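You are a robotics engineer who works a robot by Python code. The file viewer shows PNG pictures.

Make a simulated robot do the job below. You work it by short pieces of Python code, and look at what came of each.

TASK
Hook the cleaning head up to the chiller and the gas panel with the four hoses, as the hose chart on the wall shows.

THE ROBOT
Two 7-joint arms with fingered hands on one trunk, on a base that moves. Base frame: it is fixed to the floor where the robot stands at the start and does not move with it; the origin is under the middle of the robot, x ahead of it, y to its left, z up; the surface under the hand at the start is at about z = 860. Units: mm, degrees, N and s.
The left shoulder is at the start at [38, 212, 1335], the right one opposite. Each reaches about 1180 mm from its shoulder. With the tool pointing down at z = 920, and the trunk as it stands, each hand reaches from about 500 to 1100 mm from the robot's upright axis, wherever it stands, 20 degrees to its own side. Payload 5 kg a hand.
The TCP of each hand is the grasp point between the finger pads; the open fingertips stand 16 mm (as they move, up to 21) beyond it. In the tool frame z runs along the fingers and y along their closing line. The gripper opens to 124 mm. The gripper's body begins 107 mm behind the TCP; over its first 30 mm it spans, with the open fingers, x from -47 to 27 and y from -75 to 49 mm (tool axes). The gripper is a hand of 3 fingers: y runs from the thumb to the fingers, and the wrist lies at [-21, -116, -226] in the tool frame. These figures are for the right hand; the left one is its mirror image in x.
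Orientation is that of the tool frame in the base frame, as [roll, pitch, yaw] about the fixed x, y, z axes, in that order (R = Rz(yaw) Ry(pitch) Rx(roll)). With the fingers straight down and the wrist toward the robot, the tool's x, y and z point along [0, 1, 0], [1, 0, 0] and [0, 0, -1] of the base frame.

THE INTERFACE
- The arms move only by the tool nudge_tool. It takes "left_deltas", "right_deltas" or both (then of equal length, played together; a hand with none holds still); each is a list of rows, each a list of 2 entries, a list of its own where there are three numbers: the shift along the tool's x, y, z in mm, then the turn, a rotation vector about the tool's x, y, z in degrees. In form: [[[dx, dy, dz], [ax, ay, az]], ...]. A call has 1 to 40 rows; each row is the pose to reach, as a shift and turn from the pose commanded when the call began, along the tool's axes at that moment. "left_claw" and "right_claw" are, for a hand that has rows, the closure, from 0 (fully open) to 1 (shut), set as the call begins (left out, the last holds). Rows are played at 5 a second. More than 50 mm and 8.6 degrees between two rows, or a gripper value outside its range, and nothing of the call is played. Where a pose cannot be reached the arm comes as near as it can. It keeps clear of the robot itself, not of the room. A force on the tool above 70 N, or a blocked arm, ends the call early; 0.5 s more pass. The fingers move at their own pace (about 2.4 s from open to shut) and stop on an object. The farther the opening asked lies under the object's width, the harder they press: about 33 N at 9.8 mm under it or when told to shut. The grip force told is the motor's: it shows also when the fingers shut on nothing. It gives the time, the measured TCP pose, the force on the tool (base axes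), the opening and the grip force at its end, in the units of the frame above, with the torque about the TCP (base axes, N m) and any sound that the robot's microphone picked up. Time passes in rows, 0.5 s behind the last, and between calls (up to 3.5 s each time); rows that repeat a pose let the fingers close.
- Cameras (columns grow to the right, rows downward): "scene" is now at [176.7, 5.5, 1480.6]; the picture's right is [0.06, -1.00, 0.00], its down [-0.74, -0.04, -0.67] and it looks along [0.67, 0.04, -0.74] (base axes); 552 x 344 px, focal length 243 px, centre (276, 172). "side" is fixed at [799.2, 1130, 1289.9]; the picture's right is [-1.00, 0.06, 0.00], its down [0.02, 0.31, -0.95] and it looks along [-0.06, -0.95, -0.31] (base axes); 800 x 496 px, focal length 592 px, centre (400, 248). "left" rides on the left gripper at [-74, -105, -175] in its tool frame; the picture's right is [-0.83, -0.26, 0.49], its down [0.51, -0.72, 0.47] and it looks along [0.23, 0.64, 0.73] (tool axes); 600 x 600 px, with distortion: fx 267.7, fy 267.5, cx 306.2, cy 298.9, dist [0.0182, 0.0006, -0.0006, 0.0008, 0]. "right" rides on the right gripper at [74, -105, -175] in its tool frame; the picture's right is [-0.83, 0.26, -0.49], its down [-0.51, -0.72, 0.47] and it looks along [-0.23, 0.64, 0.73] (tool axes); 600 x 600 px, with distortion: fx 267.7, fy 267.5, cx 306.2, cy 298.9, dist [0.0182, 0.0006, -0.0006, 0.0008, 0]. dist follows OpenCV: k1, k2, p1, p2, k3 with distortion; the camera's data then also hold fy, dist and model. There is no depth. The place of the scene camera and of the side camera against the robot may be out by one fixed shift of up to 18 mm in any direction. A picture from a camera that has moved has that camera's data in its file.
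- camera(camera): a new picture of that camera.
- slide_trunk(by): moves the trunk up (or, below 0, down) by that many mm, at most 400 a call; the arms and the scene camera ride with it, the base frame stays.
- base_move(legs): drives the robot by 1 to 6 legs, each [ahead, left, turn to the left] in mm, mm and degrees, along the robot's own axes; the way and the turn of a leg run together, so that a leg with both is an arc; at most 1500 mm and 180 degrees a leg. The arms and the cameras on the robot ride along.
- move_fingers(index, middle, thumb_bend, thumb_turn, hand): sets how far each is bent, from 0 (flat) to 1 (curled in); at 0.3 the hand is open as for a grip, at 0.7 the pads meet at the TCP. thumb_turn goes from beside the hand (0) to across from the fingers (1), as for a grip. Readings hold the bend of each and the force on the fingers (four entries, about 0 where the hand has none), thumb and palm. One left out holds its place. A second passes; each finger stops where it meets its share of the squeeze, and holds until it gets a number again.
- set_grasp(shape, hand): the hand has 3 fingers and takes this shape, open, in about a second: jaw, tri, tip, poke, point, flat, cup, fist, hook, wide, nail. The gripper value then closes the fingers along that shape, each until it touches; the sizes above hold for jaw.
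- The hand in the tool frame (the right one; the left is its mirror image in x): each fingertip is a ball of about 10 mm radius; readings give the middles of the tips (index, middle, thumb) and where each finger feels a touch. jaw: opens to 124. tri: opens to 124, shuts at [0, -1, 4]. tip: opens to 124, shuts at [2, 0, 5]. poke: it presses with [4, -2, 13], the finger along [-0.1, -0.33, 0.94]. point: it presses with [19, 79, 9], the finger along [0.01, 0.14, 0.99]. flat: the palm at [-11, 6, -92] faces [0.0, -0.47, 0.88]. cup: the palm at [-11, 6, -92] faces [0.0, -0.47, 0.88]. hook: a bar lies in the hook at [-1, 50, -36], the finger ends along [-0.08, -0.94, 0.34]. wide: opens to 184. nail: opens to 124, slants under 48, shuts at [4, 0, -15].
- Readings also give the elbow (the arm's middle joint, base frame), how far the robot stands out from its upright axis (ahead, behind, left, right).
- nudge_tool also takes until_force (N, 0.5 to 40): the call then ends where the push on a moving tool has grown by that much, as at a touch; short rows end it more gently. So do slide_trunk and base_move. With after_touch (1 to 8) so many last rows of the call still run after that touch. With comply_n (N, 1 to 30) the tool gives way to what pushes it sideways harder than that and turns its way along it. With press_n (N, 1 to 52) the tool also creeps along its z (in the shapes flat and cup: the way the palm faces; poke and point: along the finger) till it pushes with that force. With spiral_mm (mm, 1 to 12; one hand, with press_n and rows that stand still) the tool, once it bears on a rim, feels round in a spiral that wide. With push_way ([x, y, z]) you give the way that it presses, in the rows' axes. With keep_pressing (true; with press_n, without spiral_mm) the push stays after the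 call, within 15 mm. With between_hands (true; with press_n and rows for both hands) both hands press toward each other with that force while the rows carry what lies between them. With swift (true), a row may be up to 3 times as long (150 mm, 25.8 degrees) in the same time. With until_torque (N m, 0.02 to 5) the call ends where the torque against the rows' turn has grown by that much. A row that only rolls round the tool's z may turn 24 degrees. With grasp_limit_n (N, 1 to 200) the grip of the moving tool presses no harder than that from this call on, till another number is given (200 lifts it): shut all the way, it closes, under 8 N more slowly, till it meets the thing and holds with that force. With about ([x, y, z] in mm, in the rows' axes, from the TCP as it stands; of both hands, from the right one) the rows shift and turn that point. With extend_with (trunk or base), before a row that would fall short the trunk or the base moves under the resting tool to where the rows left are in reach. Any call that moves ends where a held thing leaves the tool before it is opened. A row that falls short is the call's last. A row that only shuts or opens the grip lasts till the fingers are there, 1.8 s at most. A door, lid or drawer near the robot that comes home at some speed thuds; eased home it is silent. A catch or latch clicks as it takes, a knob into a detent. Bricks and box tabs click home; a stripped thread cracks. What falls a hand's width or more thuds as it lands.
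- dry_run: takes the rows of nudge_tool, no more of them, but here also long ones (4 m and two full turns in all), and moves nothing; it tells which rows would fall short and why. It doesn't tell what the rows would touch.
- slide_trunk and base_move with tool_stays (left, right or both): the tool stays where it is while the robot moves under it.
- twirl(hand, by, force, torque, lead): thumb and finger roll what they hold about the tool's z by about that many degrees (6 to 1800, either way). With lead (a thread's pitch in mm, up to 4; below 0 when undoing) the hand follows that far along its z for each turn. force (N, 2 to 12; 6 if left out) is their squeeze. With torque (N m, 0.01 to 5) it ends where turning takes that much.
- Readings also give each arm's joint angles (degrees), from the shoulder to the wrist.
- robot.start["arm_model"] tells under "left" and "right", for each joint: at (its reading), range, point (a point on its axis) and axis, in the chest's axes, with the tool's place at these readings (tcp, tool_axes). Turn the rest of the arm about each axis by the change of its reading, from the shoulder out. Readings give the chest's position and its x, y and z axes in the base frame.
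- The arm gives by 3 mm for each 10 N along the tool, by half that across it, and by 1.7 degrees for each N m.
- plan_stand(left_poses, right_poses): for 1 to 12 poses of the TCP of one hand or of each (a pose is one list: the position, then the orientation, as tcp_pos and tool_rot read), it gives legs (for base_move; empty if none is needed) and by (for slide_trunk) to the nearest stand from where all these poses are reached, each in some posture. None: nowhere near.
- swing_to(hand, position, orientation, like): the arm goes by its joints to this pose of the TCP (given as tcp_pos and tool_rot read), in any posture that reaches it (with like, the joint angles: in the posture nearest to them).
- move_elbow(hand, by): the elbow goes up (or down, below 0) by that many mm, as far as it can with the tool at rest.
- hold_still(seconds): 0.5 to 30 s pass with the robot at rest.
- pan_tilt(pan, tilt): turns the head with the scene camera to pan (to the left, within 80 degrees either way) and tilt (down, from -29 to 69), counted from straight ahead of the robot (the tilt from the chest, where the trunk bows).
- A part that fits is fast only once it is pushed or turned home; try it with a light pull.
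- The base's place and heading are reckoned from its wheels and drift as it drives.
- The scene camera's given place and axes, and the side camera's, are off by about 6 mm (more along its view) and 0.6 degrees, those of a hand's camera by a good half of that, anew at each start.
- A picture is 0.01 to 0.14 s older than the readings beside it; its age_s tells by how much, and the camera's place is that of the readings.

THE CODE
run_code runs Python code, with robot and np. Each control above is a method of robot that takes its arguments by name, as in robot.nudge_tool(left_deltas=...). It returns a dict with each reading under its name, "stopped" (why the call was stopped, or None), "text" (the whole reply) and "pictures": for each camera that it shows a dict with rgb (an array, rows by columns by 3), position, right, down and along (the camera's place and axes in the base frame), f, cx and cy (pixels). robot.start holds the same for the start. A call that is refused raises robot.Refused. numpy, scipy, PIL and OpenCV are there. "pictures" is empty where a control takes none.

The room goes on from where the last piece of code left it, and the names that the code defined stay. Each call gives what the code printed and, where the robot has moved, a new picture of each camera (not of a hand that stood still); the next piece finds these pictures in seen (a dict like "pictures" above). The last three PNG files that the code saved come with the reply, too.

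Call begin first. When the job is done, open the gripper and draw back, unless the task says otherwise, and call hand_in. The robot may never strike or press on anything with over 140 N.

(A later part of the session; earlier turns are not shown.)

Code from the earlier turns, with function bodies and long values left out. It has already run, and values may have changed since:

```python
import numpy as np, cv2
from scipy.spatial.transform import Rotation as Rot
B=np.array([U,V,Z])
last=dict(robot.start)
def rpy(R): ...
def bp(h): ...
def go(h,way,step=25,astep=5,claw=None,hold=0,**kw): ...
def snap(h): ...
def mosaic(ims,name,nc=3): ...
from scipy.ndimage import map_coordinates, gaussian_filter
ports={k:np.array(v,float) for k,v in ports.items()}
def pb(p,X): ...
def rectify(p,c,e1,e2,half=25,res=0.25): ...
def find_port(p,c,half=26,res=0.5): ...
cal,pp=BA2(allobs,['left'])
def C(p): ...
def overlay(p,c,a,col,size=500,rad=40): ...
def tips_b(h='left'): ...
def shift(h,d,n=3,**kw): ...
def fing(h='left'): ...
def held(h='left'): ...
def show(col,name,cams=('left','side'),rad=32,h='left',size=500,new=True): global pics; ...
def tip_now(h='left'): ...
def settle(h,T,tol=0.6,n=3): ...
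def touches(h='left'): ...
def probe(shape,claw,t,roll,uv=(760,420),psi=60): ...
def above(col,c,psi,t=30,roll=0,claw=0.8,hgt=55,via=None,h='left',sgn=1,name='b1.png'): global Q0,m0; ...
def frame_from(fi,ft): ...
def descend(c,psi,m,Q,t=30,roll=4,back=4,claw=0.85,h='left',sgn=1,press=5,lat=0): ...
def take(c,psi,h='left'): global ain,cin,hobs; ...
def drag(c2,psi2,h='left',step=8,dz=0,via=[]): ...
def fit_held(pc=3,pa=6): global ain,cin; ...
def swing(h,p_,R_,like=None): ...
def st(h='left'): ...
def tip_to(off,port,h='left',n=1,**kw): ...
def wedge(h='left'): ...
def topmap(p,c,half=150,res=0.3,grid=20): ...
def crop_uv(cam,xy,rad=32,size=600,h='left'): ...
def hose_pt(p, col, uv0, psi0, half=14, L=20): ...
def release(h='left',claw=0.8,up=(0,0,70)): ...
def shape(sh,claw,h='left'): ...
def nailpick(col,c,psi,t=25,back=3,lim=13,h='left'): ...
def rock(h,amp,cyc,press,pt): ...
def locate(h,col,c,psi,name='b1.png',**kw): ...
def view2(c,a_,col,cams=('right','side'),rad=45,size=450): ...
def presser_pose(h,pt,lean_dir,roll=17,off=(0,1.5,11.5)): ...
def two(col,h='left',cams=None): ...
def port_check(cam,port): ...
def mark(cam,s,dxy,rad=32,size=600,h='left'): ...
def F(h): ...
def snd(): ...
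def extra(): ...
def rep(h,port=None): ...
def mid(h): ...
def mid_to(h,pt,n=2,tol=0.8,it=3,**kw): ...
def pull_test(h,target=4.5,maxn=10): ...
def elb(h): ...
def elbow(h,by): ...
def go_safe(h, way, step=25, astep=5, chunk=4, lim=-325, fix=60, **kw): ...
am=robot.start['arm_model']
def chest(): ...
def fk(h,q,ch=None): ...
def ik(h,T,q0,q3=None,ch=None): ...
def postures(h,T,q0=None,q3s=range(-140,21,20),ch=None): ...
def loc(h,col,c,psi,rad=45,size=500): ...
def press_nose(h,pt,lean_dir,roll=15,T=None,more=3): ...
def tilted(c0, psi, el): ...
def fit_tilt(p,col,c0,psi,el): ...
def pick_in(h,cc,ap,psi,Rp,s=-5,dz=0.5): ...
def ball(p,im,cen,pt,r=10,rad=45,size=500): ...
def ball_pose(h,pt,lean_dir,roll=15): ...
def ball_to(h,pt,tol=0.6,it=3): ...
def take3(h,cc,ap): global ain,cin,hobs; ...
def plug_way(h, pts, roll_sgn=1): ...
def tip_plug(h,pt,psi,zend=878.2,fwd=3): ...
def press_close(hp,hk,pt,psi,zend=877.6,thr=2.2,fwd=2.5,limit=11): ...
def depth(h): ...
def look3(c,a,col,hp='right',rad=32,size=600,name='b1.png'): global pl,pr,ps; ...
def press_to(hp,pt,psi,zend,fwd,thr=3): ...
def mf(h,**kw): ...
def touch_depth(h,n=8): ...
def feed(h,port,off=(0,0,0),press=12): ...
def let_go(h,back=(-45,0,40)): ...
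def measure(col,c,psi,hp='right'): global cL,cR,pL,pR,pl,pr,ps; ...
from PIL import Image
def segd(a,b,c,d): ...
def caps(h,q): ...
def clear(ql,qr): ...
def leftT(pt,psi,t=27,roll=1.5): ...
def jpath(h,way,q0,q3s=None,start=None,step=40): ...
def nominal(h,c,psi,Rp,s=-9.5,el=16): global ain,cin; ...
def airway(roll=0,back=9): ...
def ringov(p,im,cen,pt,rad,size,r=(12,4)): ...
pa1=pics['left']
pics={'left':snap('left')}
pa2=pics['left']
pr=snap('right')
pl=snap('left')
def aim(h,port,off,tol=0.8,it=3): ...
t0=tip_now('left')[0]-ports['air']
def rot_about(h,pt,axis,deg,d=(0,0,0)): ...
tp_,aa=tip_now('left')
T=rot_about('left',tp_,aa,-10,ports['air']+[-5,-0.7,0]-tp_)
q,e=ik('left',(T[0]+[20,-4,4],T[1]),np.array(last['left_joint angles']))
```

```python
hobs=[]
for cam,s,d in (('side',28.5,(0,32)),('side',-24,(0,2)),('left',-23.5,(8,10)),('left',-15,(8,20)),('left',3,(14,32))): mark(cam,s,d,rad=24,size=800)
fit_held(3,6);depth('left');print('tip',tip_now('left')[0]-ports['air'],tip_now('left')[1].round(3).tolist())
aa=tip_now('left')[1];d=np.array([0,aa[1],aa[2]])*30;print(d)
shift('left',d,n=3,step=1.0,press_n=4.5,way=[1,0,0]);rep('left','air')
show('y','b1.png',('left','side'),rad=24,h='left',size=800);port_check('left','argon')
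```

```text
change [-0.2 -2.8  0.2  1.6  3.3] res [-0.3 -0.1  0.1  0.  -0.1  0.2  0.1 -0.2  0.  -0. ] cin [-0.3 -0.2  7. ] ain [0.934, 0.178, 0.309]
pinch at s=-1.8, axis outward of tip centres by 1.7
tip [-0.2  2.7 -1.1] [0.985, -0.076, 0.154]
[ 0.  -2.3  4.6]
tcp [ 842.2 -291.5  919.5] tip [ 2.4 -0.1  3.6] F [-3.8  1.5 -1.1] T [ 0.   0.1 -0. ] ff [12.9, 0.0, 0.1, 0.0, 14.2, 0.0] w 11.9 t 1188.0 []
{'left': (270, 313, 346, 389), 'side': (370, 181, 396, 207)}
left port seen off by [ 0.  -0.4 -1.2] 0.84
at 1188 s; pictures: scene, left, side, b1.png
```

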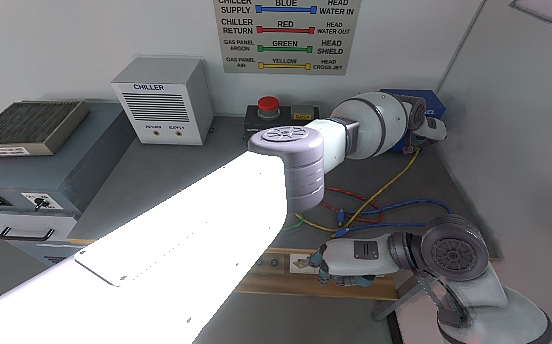

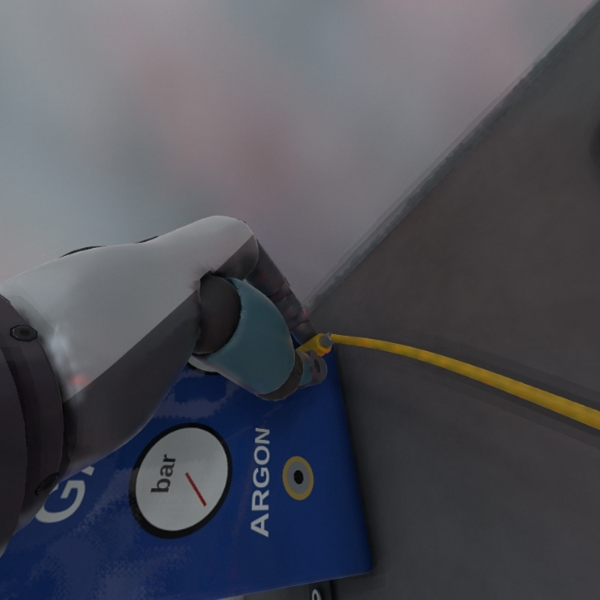

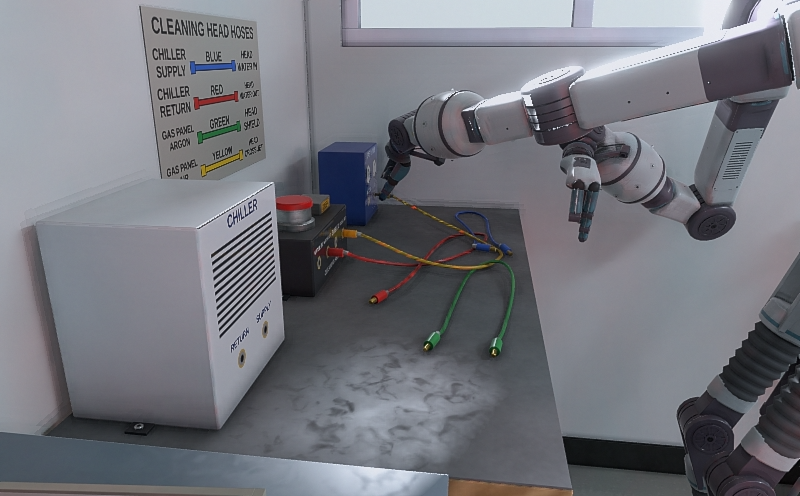

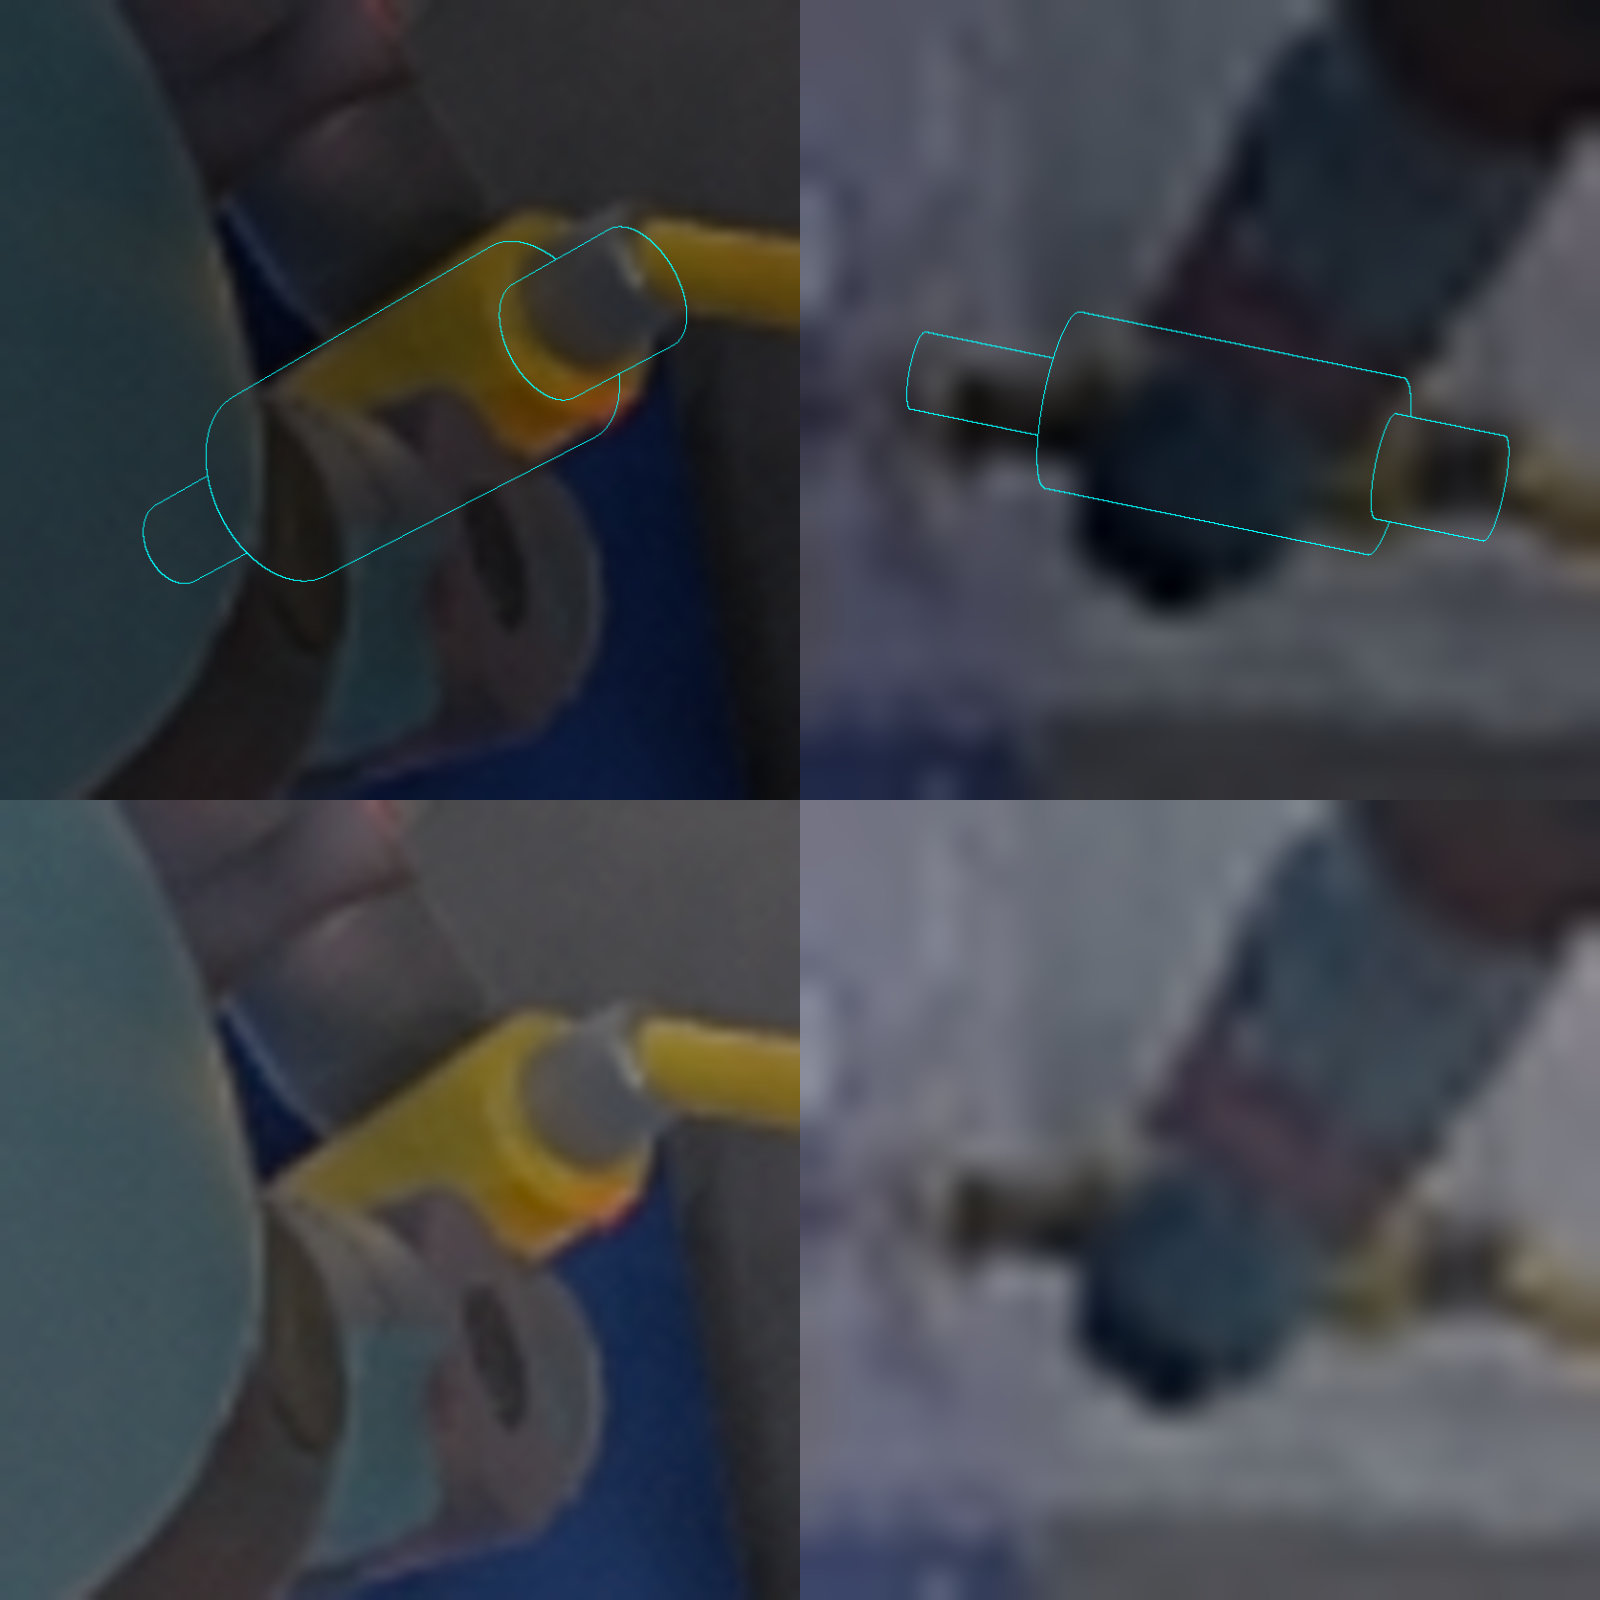

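```python
hobs=[]
for cam,s,d in (('side',28.5,(28,42)),('side',-24,(14,-16)),('side',-15,(12,-10)),('left',-23.5,(10,-22)),('left',-15,(16,-26)),('left',3,(10,0))): mark(cam,s,d,rad=24,size=800)
fit_held(3,8);depth('left');print('tip',tip_now('left')[0]-ports['air'],tip_now('left')[1].round(3).tolist())
cc,aa=held('left');i0=overlay(pics['left'],cc,aa,'y',800,24);i1=overlay(pics['side'],cc,aa,'y',800,24)
i1=ringov(pics['side'],i1,cc,ports['air'],24,800);i0=ringov(pics['left'],i0,cc,ports['air'],24,800)
mosaic([i0,i1],'b1.png',2)
uv,c_,s=find_port(C(pics['left']),ports['argon'],20);cen=ports['argon']
Image.fromarray(cv2.resize(rectify(C(pics['left']),c_,[0,-1,0],[0,0,-1],16,0.04),(800,800))).save('b2.png')
```

```text
change [-1.5 -0.5 -0.4  1.2  3.8] res [-0.5 -0.7  0.3  0.3  0.3  0.3 -0.1 -0.4 -0.4  0.7  0.6 -0.2] cin [-1.8 -0.7  6.5] ain [0.937, 0.112, 0.332]
pinch at s=-0.3, axis outward of tip centres by 1.6
tip [0.9 2.  2.3] [0.992, -0.016, 0.122]
at 1188 s; pictures: b1.png, b2.png
```

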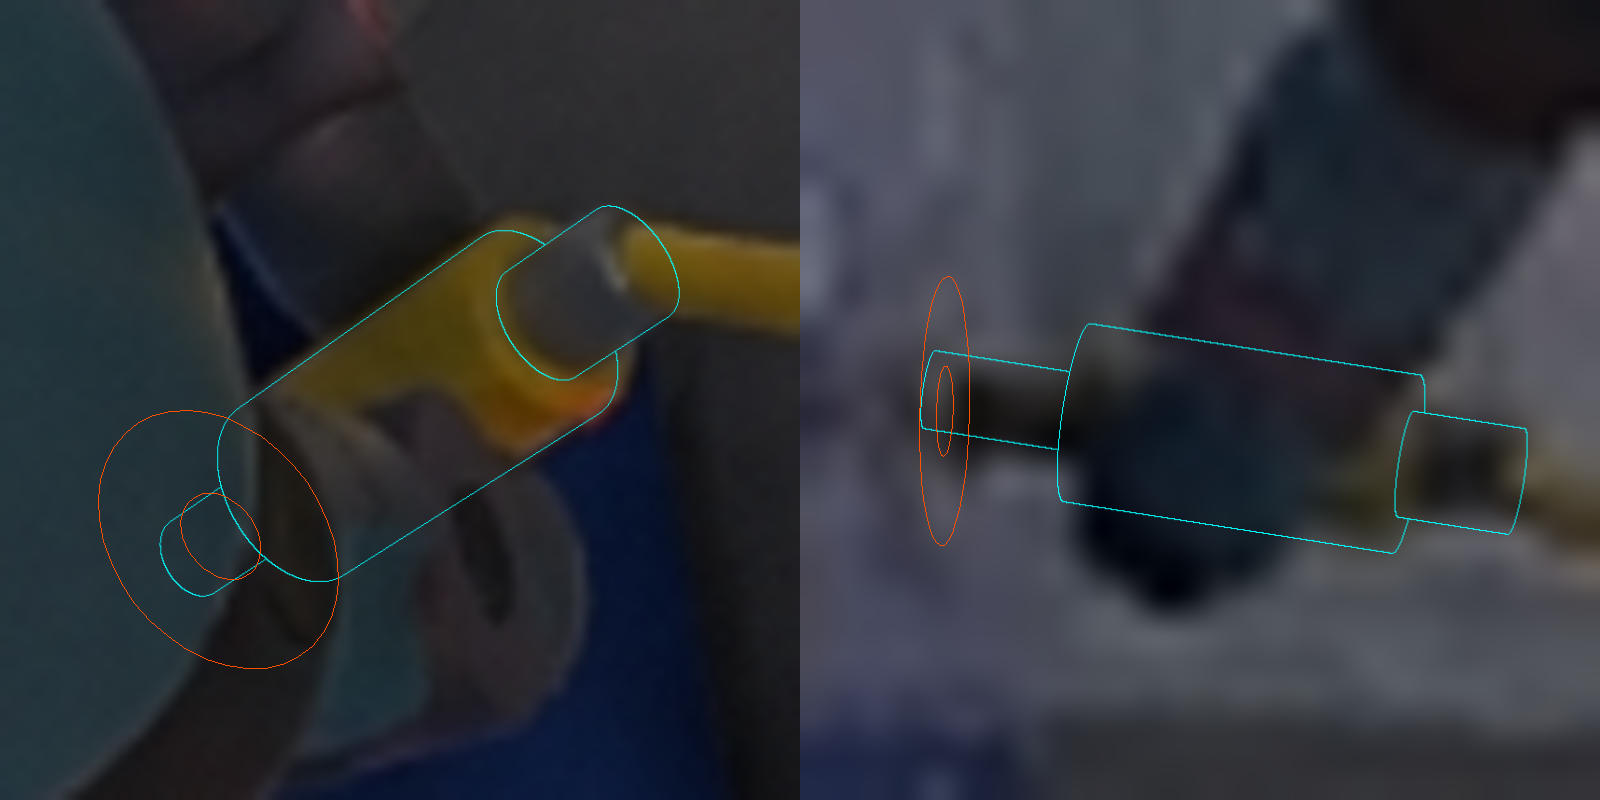

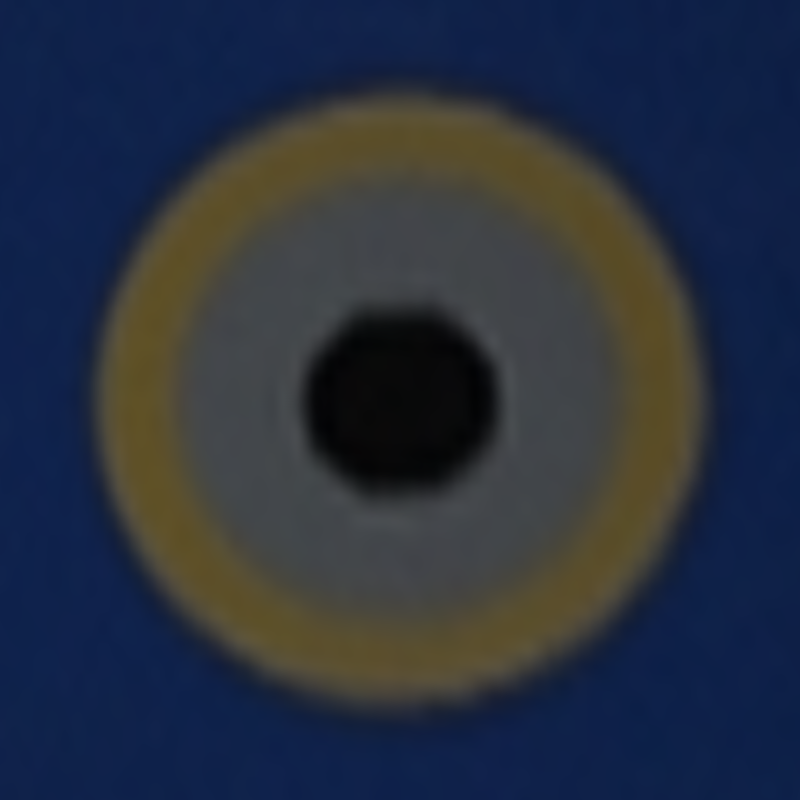

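```python
def seen_tip(h,port,ref):
    p=snap(h);uv,c_,s=find_port(C(p),ports[ref],20)
    return tip_now(h)[0]-ports[port]-(c_-ports[ref])
def probe(h,port,ref,off,f=2.5):
    shift(h,[-3,0,0],n=0,step=3)
    for i in range(3):
        t=seen_tip(h,port,ref);e=np.array([-2.0,off[0],off[1]])-t
        if np.hypot(e[1],e[2])<0.7: break
        e[0]=np.clip(e[0],-2,0.5);shift(h,e*0.75,n=1,step=2)
    t=seen_tip(h,port,ref)
    shift(h,[8,0,0],n=0,step=1.3,until_force=f);t2=seen_tip(h,port,ref);print('aimed',t,'ended',t2,F(h),last['clock']);return t2
t2=probe('left','air','argon',(0,1.8))
show('y','b1.png',('left','side'),rad=24,h='left',size=800)
```

```text
STOPPED stopped in row 4 (left hand): the force on the tool changed by as much as was asked; the commanded pose now lies on the row's line, as far along as the tool got
aimed [-1.4 -3.   1.6] ended [-0.7 -0.3  0.7] [ 0.1  0.8 -0.3] 1192.7
{'left': (275, 314, 351, 390), 'side': (371, 182, 397, 208)}
at 1193 s; pictures: scene, left, side, b1.png
```

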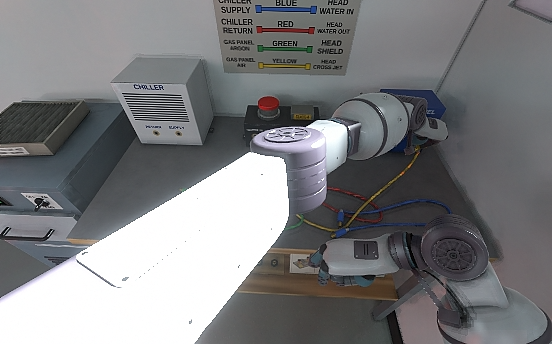

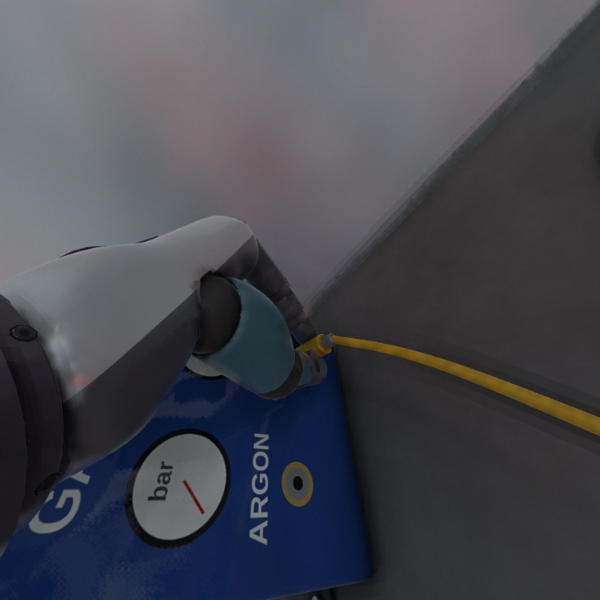

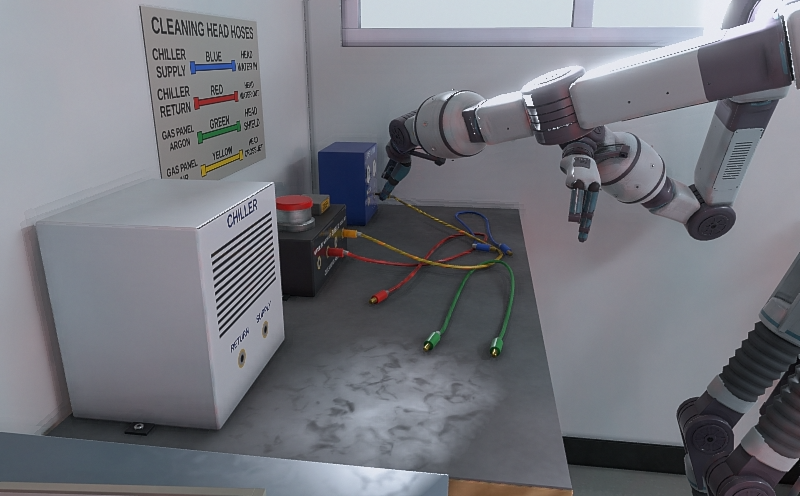

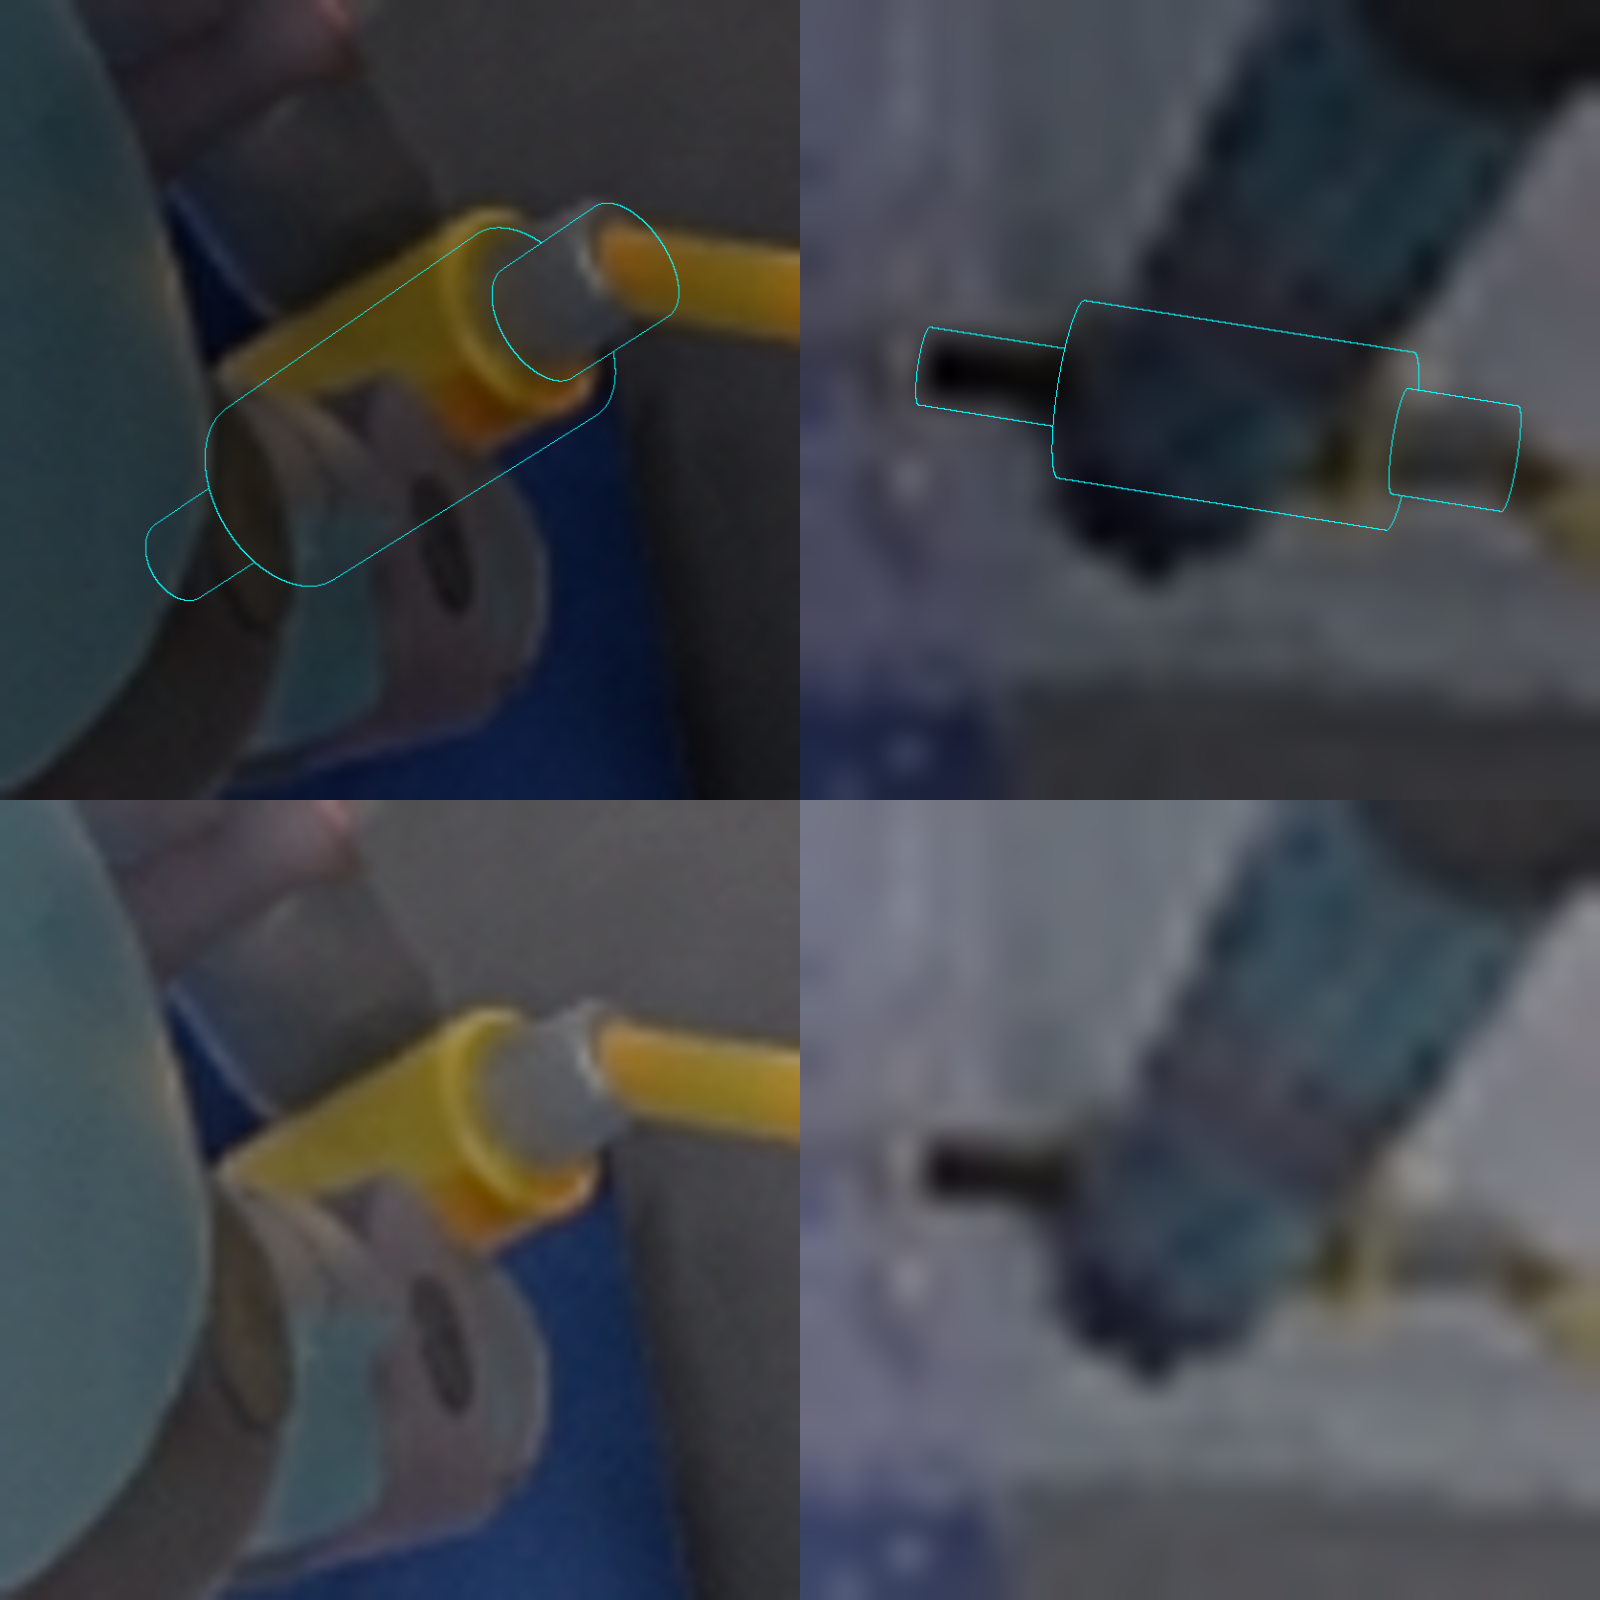

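```python
def cam_in_tool(p):
    return p['tR'].T@(np.array(p['position'])-p['tp']),p['tR'].T@np.array([p['right'],p['down'],p['along']]).T
L=[pics['left'],pl,pa1,pa2]+[o[0] for o in hobs if o[0]['name']=='left'][:1]
R0_=cam_in_tool(L[0])[1]
for p in L:
    t,R=cam_in_tool(p);print(t,np.degrees(Rot.from_matrix(R0_.T@R).as_rotvec()).round(2).tolist())
print(cal)
print(bp('left')[0],B@pics['left']['tp'])
```

```text
[ -72.5 -105.2 -176.5] [-0.0, 0.0, 0.0]
[ -74.4 -103.  -173.6] [-0.03, 0.15, -0.07]
[ -75.1 -105.3 -174.1] [-0.24, 0.12, -0.0]
[ -74.9 -105.1 -173.7] [-0.21, 0.02, -0.16]
[ -71.2 -108.6 -175.2] [-0.07, 0.19, -0.57]
{'left': array([-2.4,  2.4, -1.9, -0.2,  0.3, -0.5]), 'side': array([-2.7, 12.1, -5. , -0.1, -0.6, -0. ]), 'right': array([-1.8,  0.7, -3. , -0.1, -0.1, -0.3])}
[ 840.5 -295.2  918. ] [ 840.5 -295.2  918. ]
at 1193 s; pictures: none, as the robot has not moved
```

```python
Rn=np.array([[-0.83,-0.26,0.49],[0.51,-0.72,0.47],[0.23,0.64,0.73]]).T
U_,S_,V_=np.linalg.svd(Rn);Rn=U_@V_
Rmean=Rot.from_matrix([cam_in_tool(p)[1] for p in L]).mean().as_matrix();print(np.degrees(Rot.from_matrix(Rn.T@Rmean).as_rotvec()).round(2).tolist())
Rcl=Rot.from_matrix([Rn,Rmean,Rmean]).mean().as_matrix()
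Mx=np.diag([-1,1,1.]);Rcr=Mx@Rcl@Mx
CIT={'left':(np.array([-74,-105,-175.]),Rcl),'right':(np.array([74,-105,-175.]),Rcr)}
print(np.degrees(Rot.from_matrix(Rcr.T@cam_in_tool(pr)[1]).as_rotvec()).round(2).tolist(),cam_in_tool(pr)[0])
snap0=snap
def snap(h,ref=None):
    p=snap0(h)
    if h in CIT:
        c0,Rc=CIT[h];Rcam=np.array([p['right'],p['down'],p['along']]).T
        tR=Rot.from_matrix([p['tR'],Rcam@Rc.T]).mean().as_matrix()
        tp=(p['tp']+np.array(p['position'])-Rcam@Rc.T@c0)/2
        def setp():
            p['tp'],p['tR']=tp,tR;p['position']=tp+tR@c0;p['right'],p['down'],p['along']=(tR@Rc).T
        setp();ref=ref or REF.get(h)
        if ref:
            uv,c_,s=find_port(C(p),ports[ref],20)
            if s>0.6 and np.linalg.norm(c_-ports[ref])<6: tp=tp-B.T@(c_-ports[ref]);setp();p['anch']=c_-ports[ref]
            else: print('no anchor',s,c_-ports[ref])
        last[h+'_tcp_pos']=tp.tolist();last[h+'_tool_rot']=rpy(tR).tolist()
    return p
REF={'left':'argon'}
show('y','b1.png',('left','side'),rad=24,h='left',size=800);print(pics['left'].get('anch'),tip_now('left')[0]-ports['air'],last['clock'])
```

```text
[-0.16, -0.04, -0.18]
[0.14, 0.1, 0.04] [  74.  -104.  -175.9]
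{'left': (271, 313, 349, 391), 'side': (371, 181, 397, 207)}
[ 0.  -1.5 -1.3] [-0.3  0.   3.5] 1192.7
at 1193 s; pictures: b1.png
```

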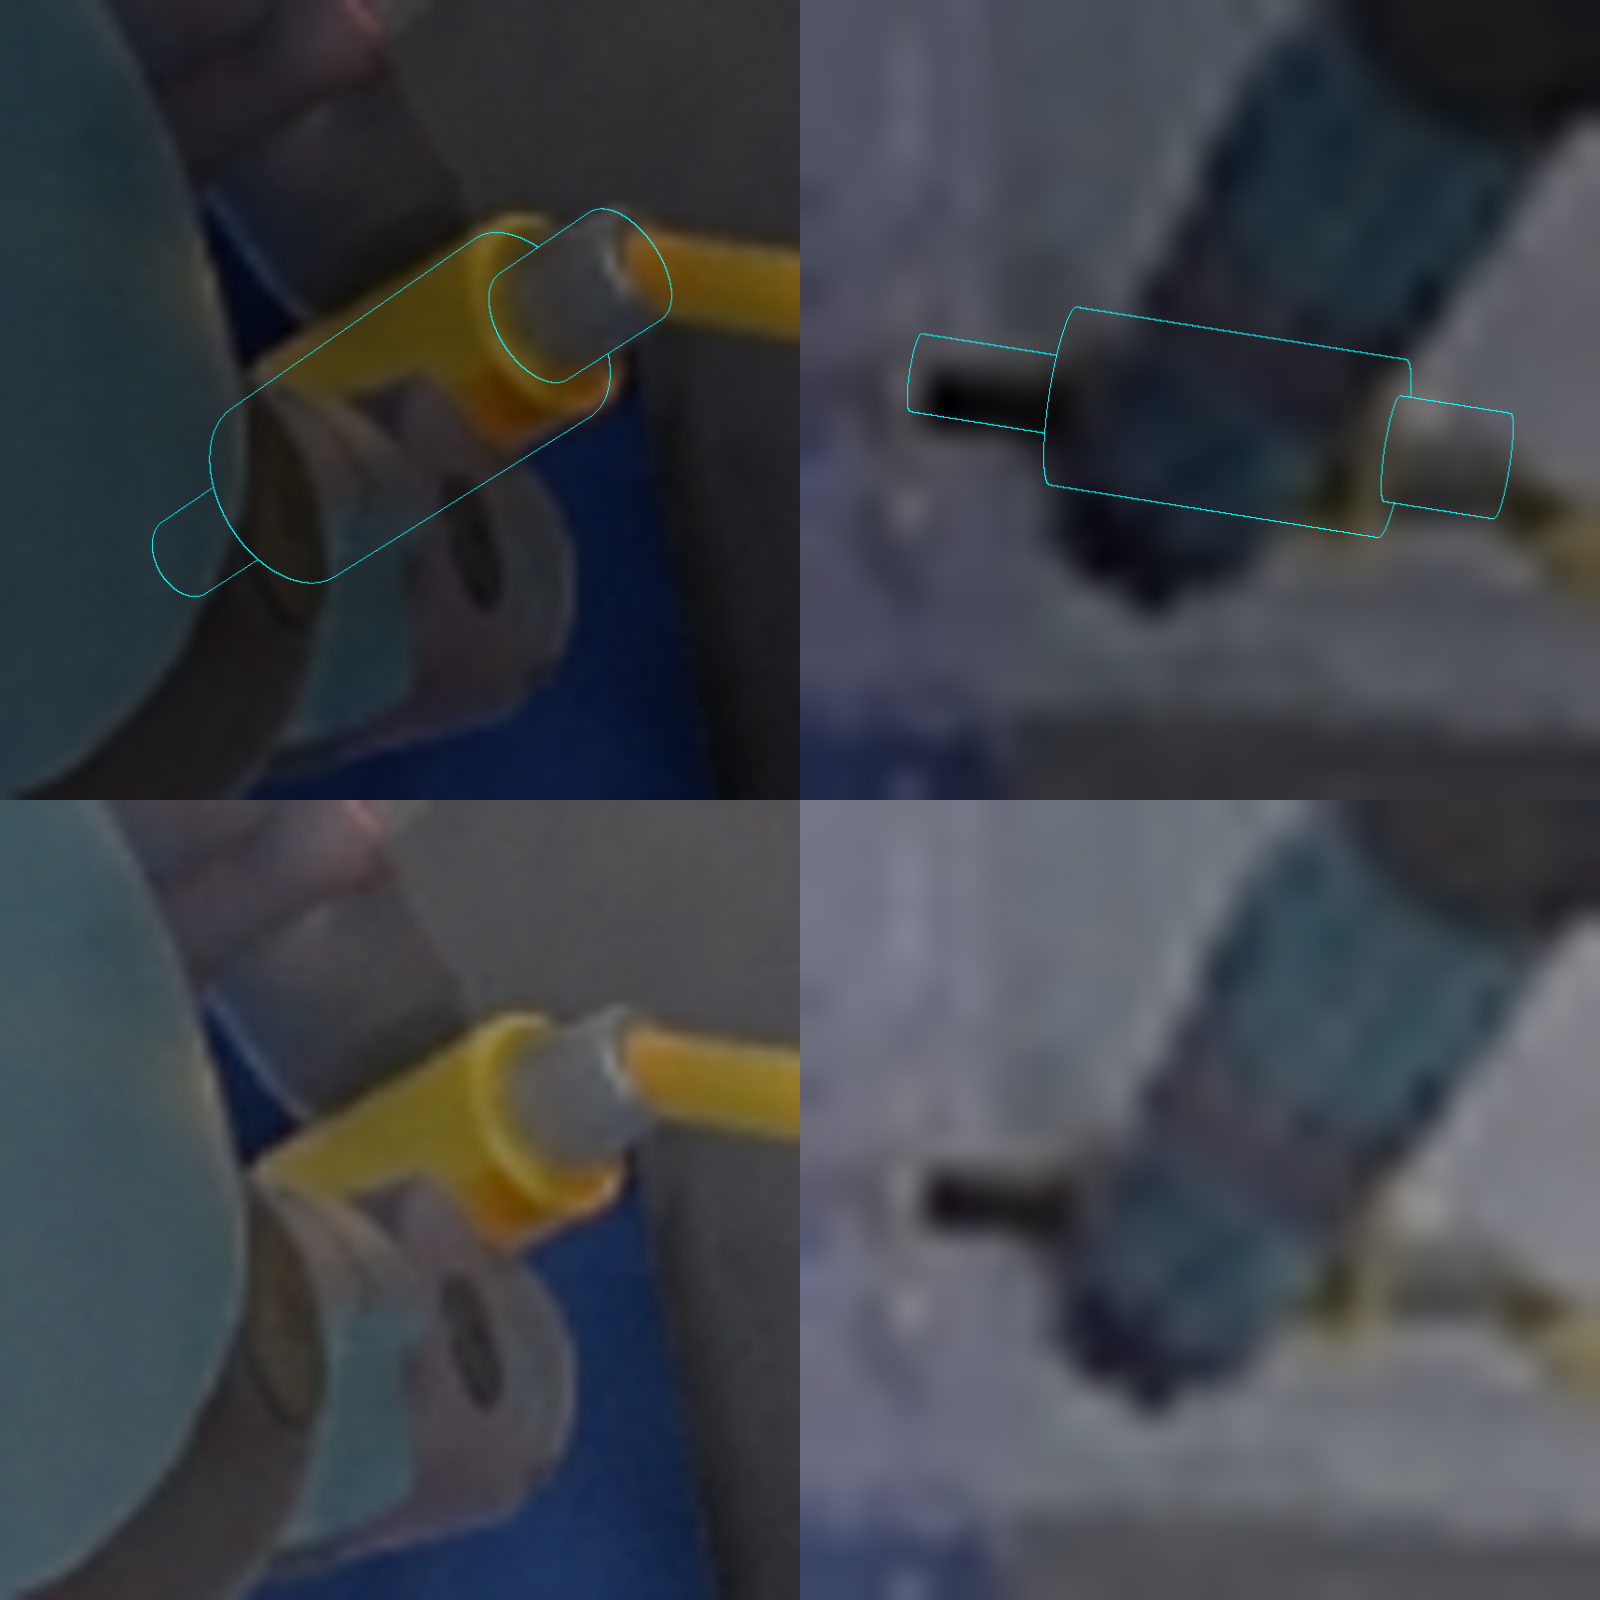

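```python
def edge_plane(p,col,side,s0=-12,s1=8,h='left',draw=None):
    # tangent plane of the sleeve's outline; side=+1/-1 picks the outline
    q=C(p);cc,aa=held(h);o=B@np.array(q['position']);n=np.cross(aa,cc-o);n/=np.linalg.norm(n);n*=np.sign(n[2])*side
    img=p['rgb'].astype(float);pts=[]
    chan={'y':(img[...,0]+img[...,1])/2-img[...,2],'g':img[...,1]-(img[...,0]+img[...,2])/2,'r':img[...,0]-(img[...,1]+img[...,2])/2,'b':img[...,2]-(img[...,0]+img[...,1])/2}[col]
    for s in np.arange(s0,s1+.1,1.0):
        r=np.arange(2,14.01,0.1);P=cc+s*aa+r[:,None]*n;uv=pb(q,P);v=map_coordinates(chan,uv.T[::-1],order=1)
        g=np.gradient(np.convolve(v,np.ones(7)/7,'same'));g[:5]=0;g[-5:]=0;k=g.argmin()
        w=np.clip(-g[max(0,k-8):k+9],0,None)**2;rk=(w*r[max(0,k-8):k+9]).sum()/max(w.sum(),1e-9)
        pts.append((s,rk,-g[k]))
    pts=np.array(pts);ok=pts[:,2]>0.35*np.median(pts[:,2])
    for _ in range(3):
        co=np.polyfit(pts[ok,0],pts[ok,1],1);res=pts[:,1]-np.polyval(co,pts[:,0]);ok=ok&(abs(res)<max(0.25,2*res[ok].std()))
    return co,n,res[ok].std(),ok.sum(),pts
co,n,rs,k,pts=edge_plane(pics['left'],'y',1);print(co,n.round(2).tolist(),rs,k,pts[:,1].round(1).tolist())
cc,aa=held('left');print('axis passes the hole by',(cc+28.5*aa-ports['air'])@n+np.polyval(co,28.5)-8.0)
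co2,n2,rs,k,pts=edge_plane(pics['left'],'y',-1,-13,-5);print(co2,rs,k,pts[:,1].round(1).tolist(),'width',np.polyval(co,-9)+np.polyval(co2,-9))
```

```text
[0.1 9. ] [-0.09, -0.76, 0.64] 0.12318185584300972 20 [8.3, 8.4, 8.2, 8.5, 8.3, 8.4, 8.5, 8.8, 9.0, 8.9, 8.7, 9.0, 8.8, 9.0, 8.8, 9.2, 9.1, 9.5, 9.6, 9.5, 9.8]
axis passes the hole by 5.309789973835089
[-0.1  5.7] 0.1549459292394569 8 [7.5, 7.1, 7.3, 7.0, 7.2, 6.9, 6.6, 6.3, 6.4] width 15.31622073944316
at 1193 s; pictures: none, as the robot has not moved
```

```python
def reanchor(p,ref,du=0):
    h=p['name'];p=dict(p);c0,Rc=CIT[h];Rcam=np.array([p['right'],p['down'],p['along']]).T
    tR=Rot.from_matrix([p['tR'],Rcam@Rc.T]).mean().as_matrix();tp=(p['tp']+np.array(p['position'])-Rcam@Rc.T@c0)/2+B.T@np.array([du,0,0])
    def setp():
        p['tp'],p['tR']=tp,tR;p['position']=tp+tR@c0;p['right'],p['down'],p['along']=(tR@Rc).T
    setp();uv,c_,s=find_port(C(p),ports[ref],20);tp=tp-B.T@(c_-ports[ref]);setp();p['anch']=c_-ports[ref];return p
def miss(p,col,port,side=1,s0=-12,s1=8,rad=7.7):
    global last
    keep=dict(last);h=p['name'];last=dict(last);last[h+'_tcp_pos']=p['tp'].tolist();last[h+'_tool_rot']=rpy(p['tR']).tolist()
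    co,n,rs,k,pts=edge_plane(p,col,side,s0,s1,h);cc,aa=held(h);last=keep
    m=(cc+28.5*aa-ports[port])@n+np.polyval(co,28.5)-rad
    print('miss %.1f along'%m,n.round(2).tolist(),'slope %.3f rs %.2f n %d'%(co[0],rs,k),'tilt in n %.1f deg'%np.degrees(aa@n+co[0]-n[0]));return m,n
pold=[o[0] for o in hobs if o[0]['name']=='left'][0]
for du in (0,2.5):
    for p in (pold,pics['left']):
        q=reanchor(p,'argon',du);print(du,q['anch'],B@q['tp']);miss(q,'y','air')
```

```text
0 [ 0.   1.1 -0.4] [ 843.1 -290.6  920. ]
miss 0.9 along [-0.09, -0.76, 0.64] slope 0.010 rs 0.10 n 21 tilt in n 5.6 deg
0 [ 0. -0.  0.] [ 840.9 -293.5  920.5]
miss 5.6 along [-0.09, -0.76, 0.64] slope 0.071 rs 0.12 n 20 tilt in n 9.4 deg
2.5 [0.  1.6 1.2] [ 845.6 -291.1  918.4]
miss 0.0 along [-0.09, -0.76, 0.64] slope 0.010 rs 0.10 n 21 tilt in n 5.6 deg
2.5 [0.  0.5 1.6] [ 843.4 -294.   918.9]
miss 4.7 along [-0.09, -0.76, 0.64] slope 0.071 rs 0.12 n 20 tilt in n 9.4 deg
at 1193 s; pictures: none, as the robot has not moved
```

```python
def chk(port='air',ref='argon',col='y',du=1.5):
    p=reanchor(snap0('left'),ref,du);print('tcp',B@p['tp'],end=' ');return miss(p,col,port)
shift('left',[-2,0,0],n=0,step=2);shift('left',[0,5.8,-0.5],n=1,step=2);m,n=chk()
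if abs(m)>0.8: shift('left',-m*np.array([0,n[1],n[2]]),n=1,step=2);m,n=chk()
shift('left',[3,0,0],n=0,step=1.5,until_force=3)
shift('left',[0,0,0],n=4,press_n=4,way=[1,0,0],grasp_limit_n=17);rep('left','air');chk()
show('y','b1.png',('left','side'),rad=24,h='left',size=800)
```

```text
tcp [ 840.7 -289.   918.5] miss 1.6 along [-0.09, -0.76, 0.65] slope 0.094 rs 0.13 n 20 tilt in n 10.6 deg
tcp [ 839.3 -287.5  919.2] miss 1.1 along [-0.09, -0.76, 0.65] slope 0.103 rs 0.08 n 21 tilt in n 11.2 deg
tcp [ 844.  -286.9  918.9] tip [2.8 6.6 1.8] F [-1.5 -0.4  1.3] T [-0.  -0.  -0.1] ff [14.1, 0.0, 0.0, 0.0, 14.2, 0.0] w 9.7 t 1198.0 []
tcp [ 845.2 -286.8  918.6] miss 0.1 along [-0.09, -0.76, 0.65] slope 0.119 rs 0.14 n 20 tilt in n 12.2 deg
{'left': (271, 313, 349, 391), 'side': (369, 182, 395, 208)}
at 1198 s; pictures: scene, left, side, b1.png
```

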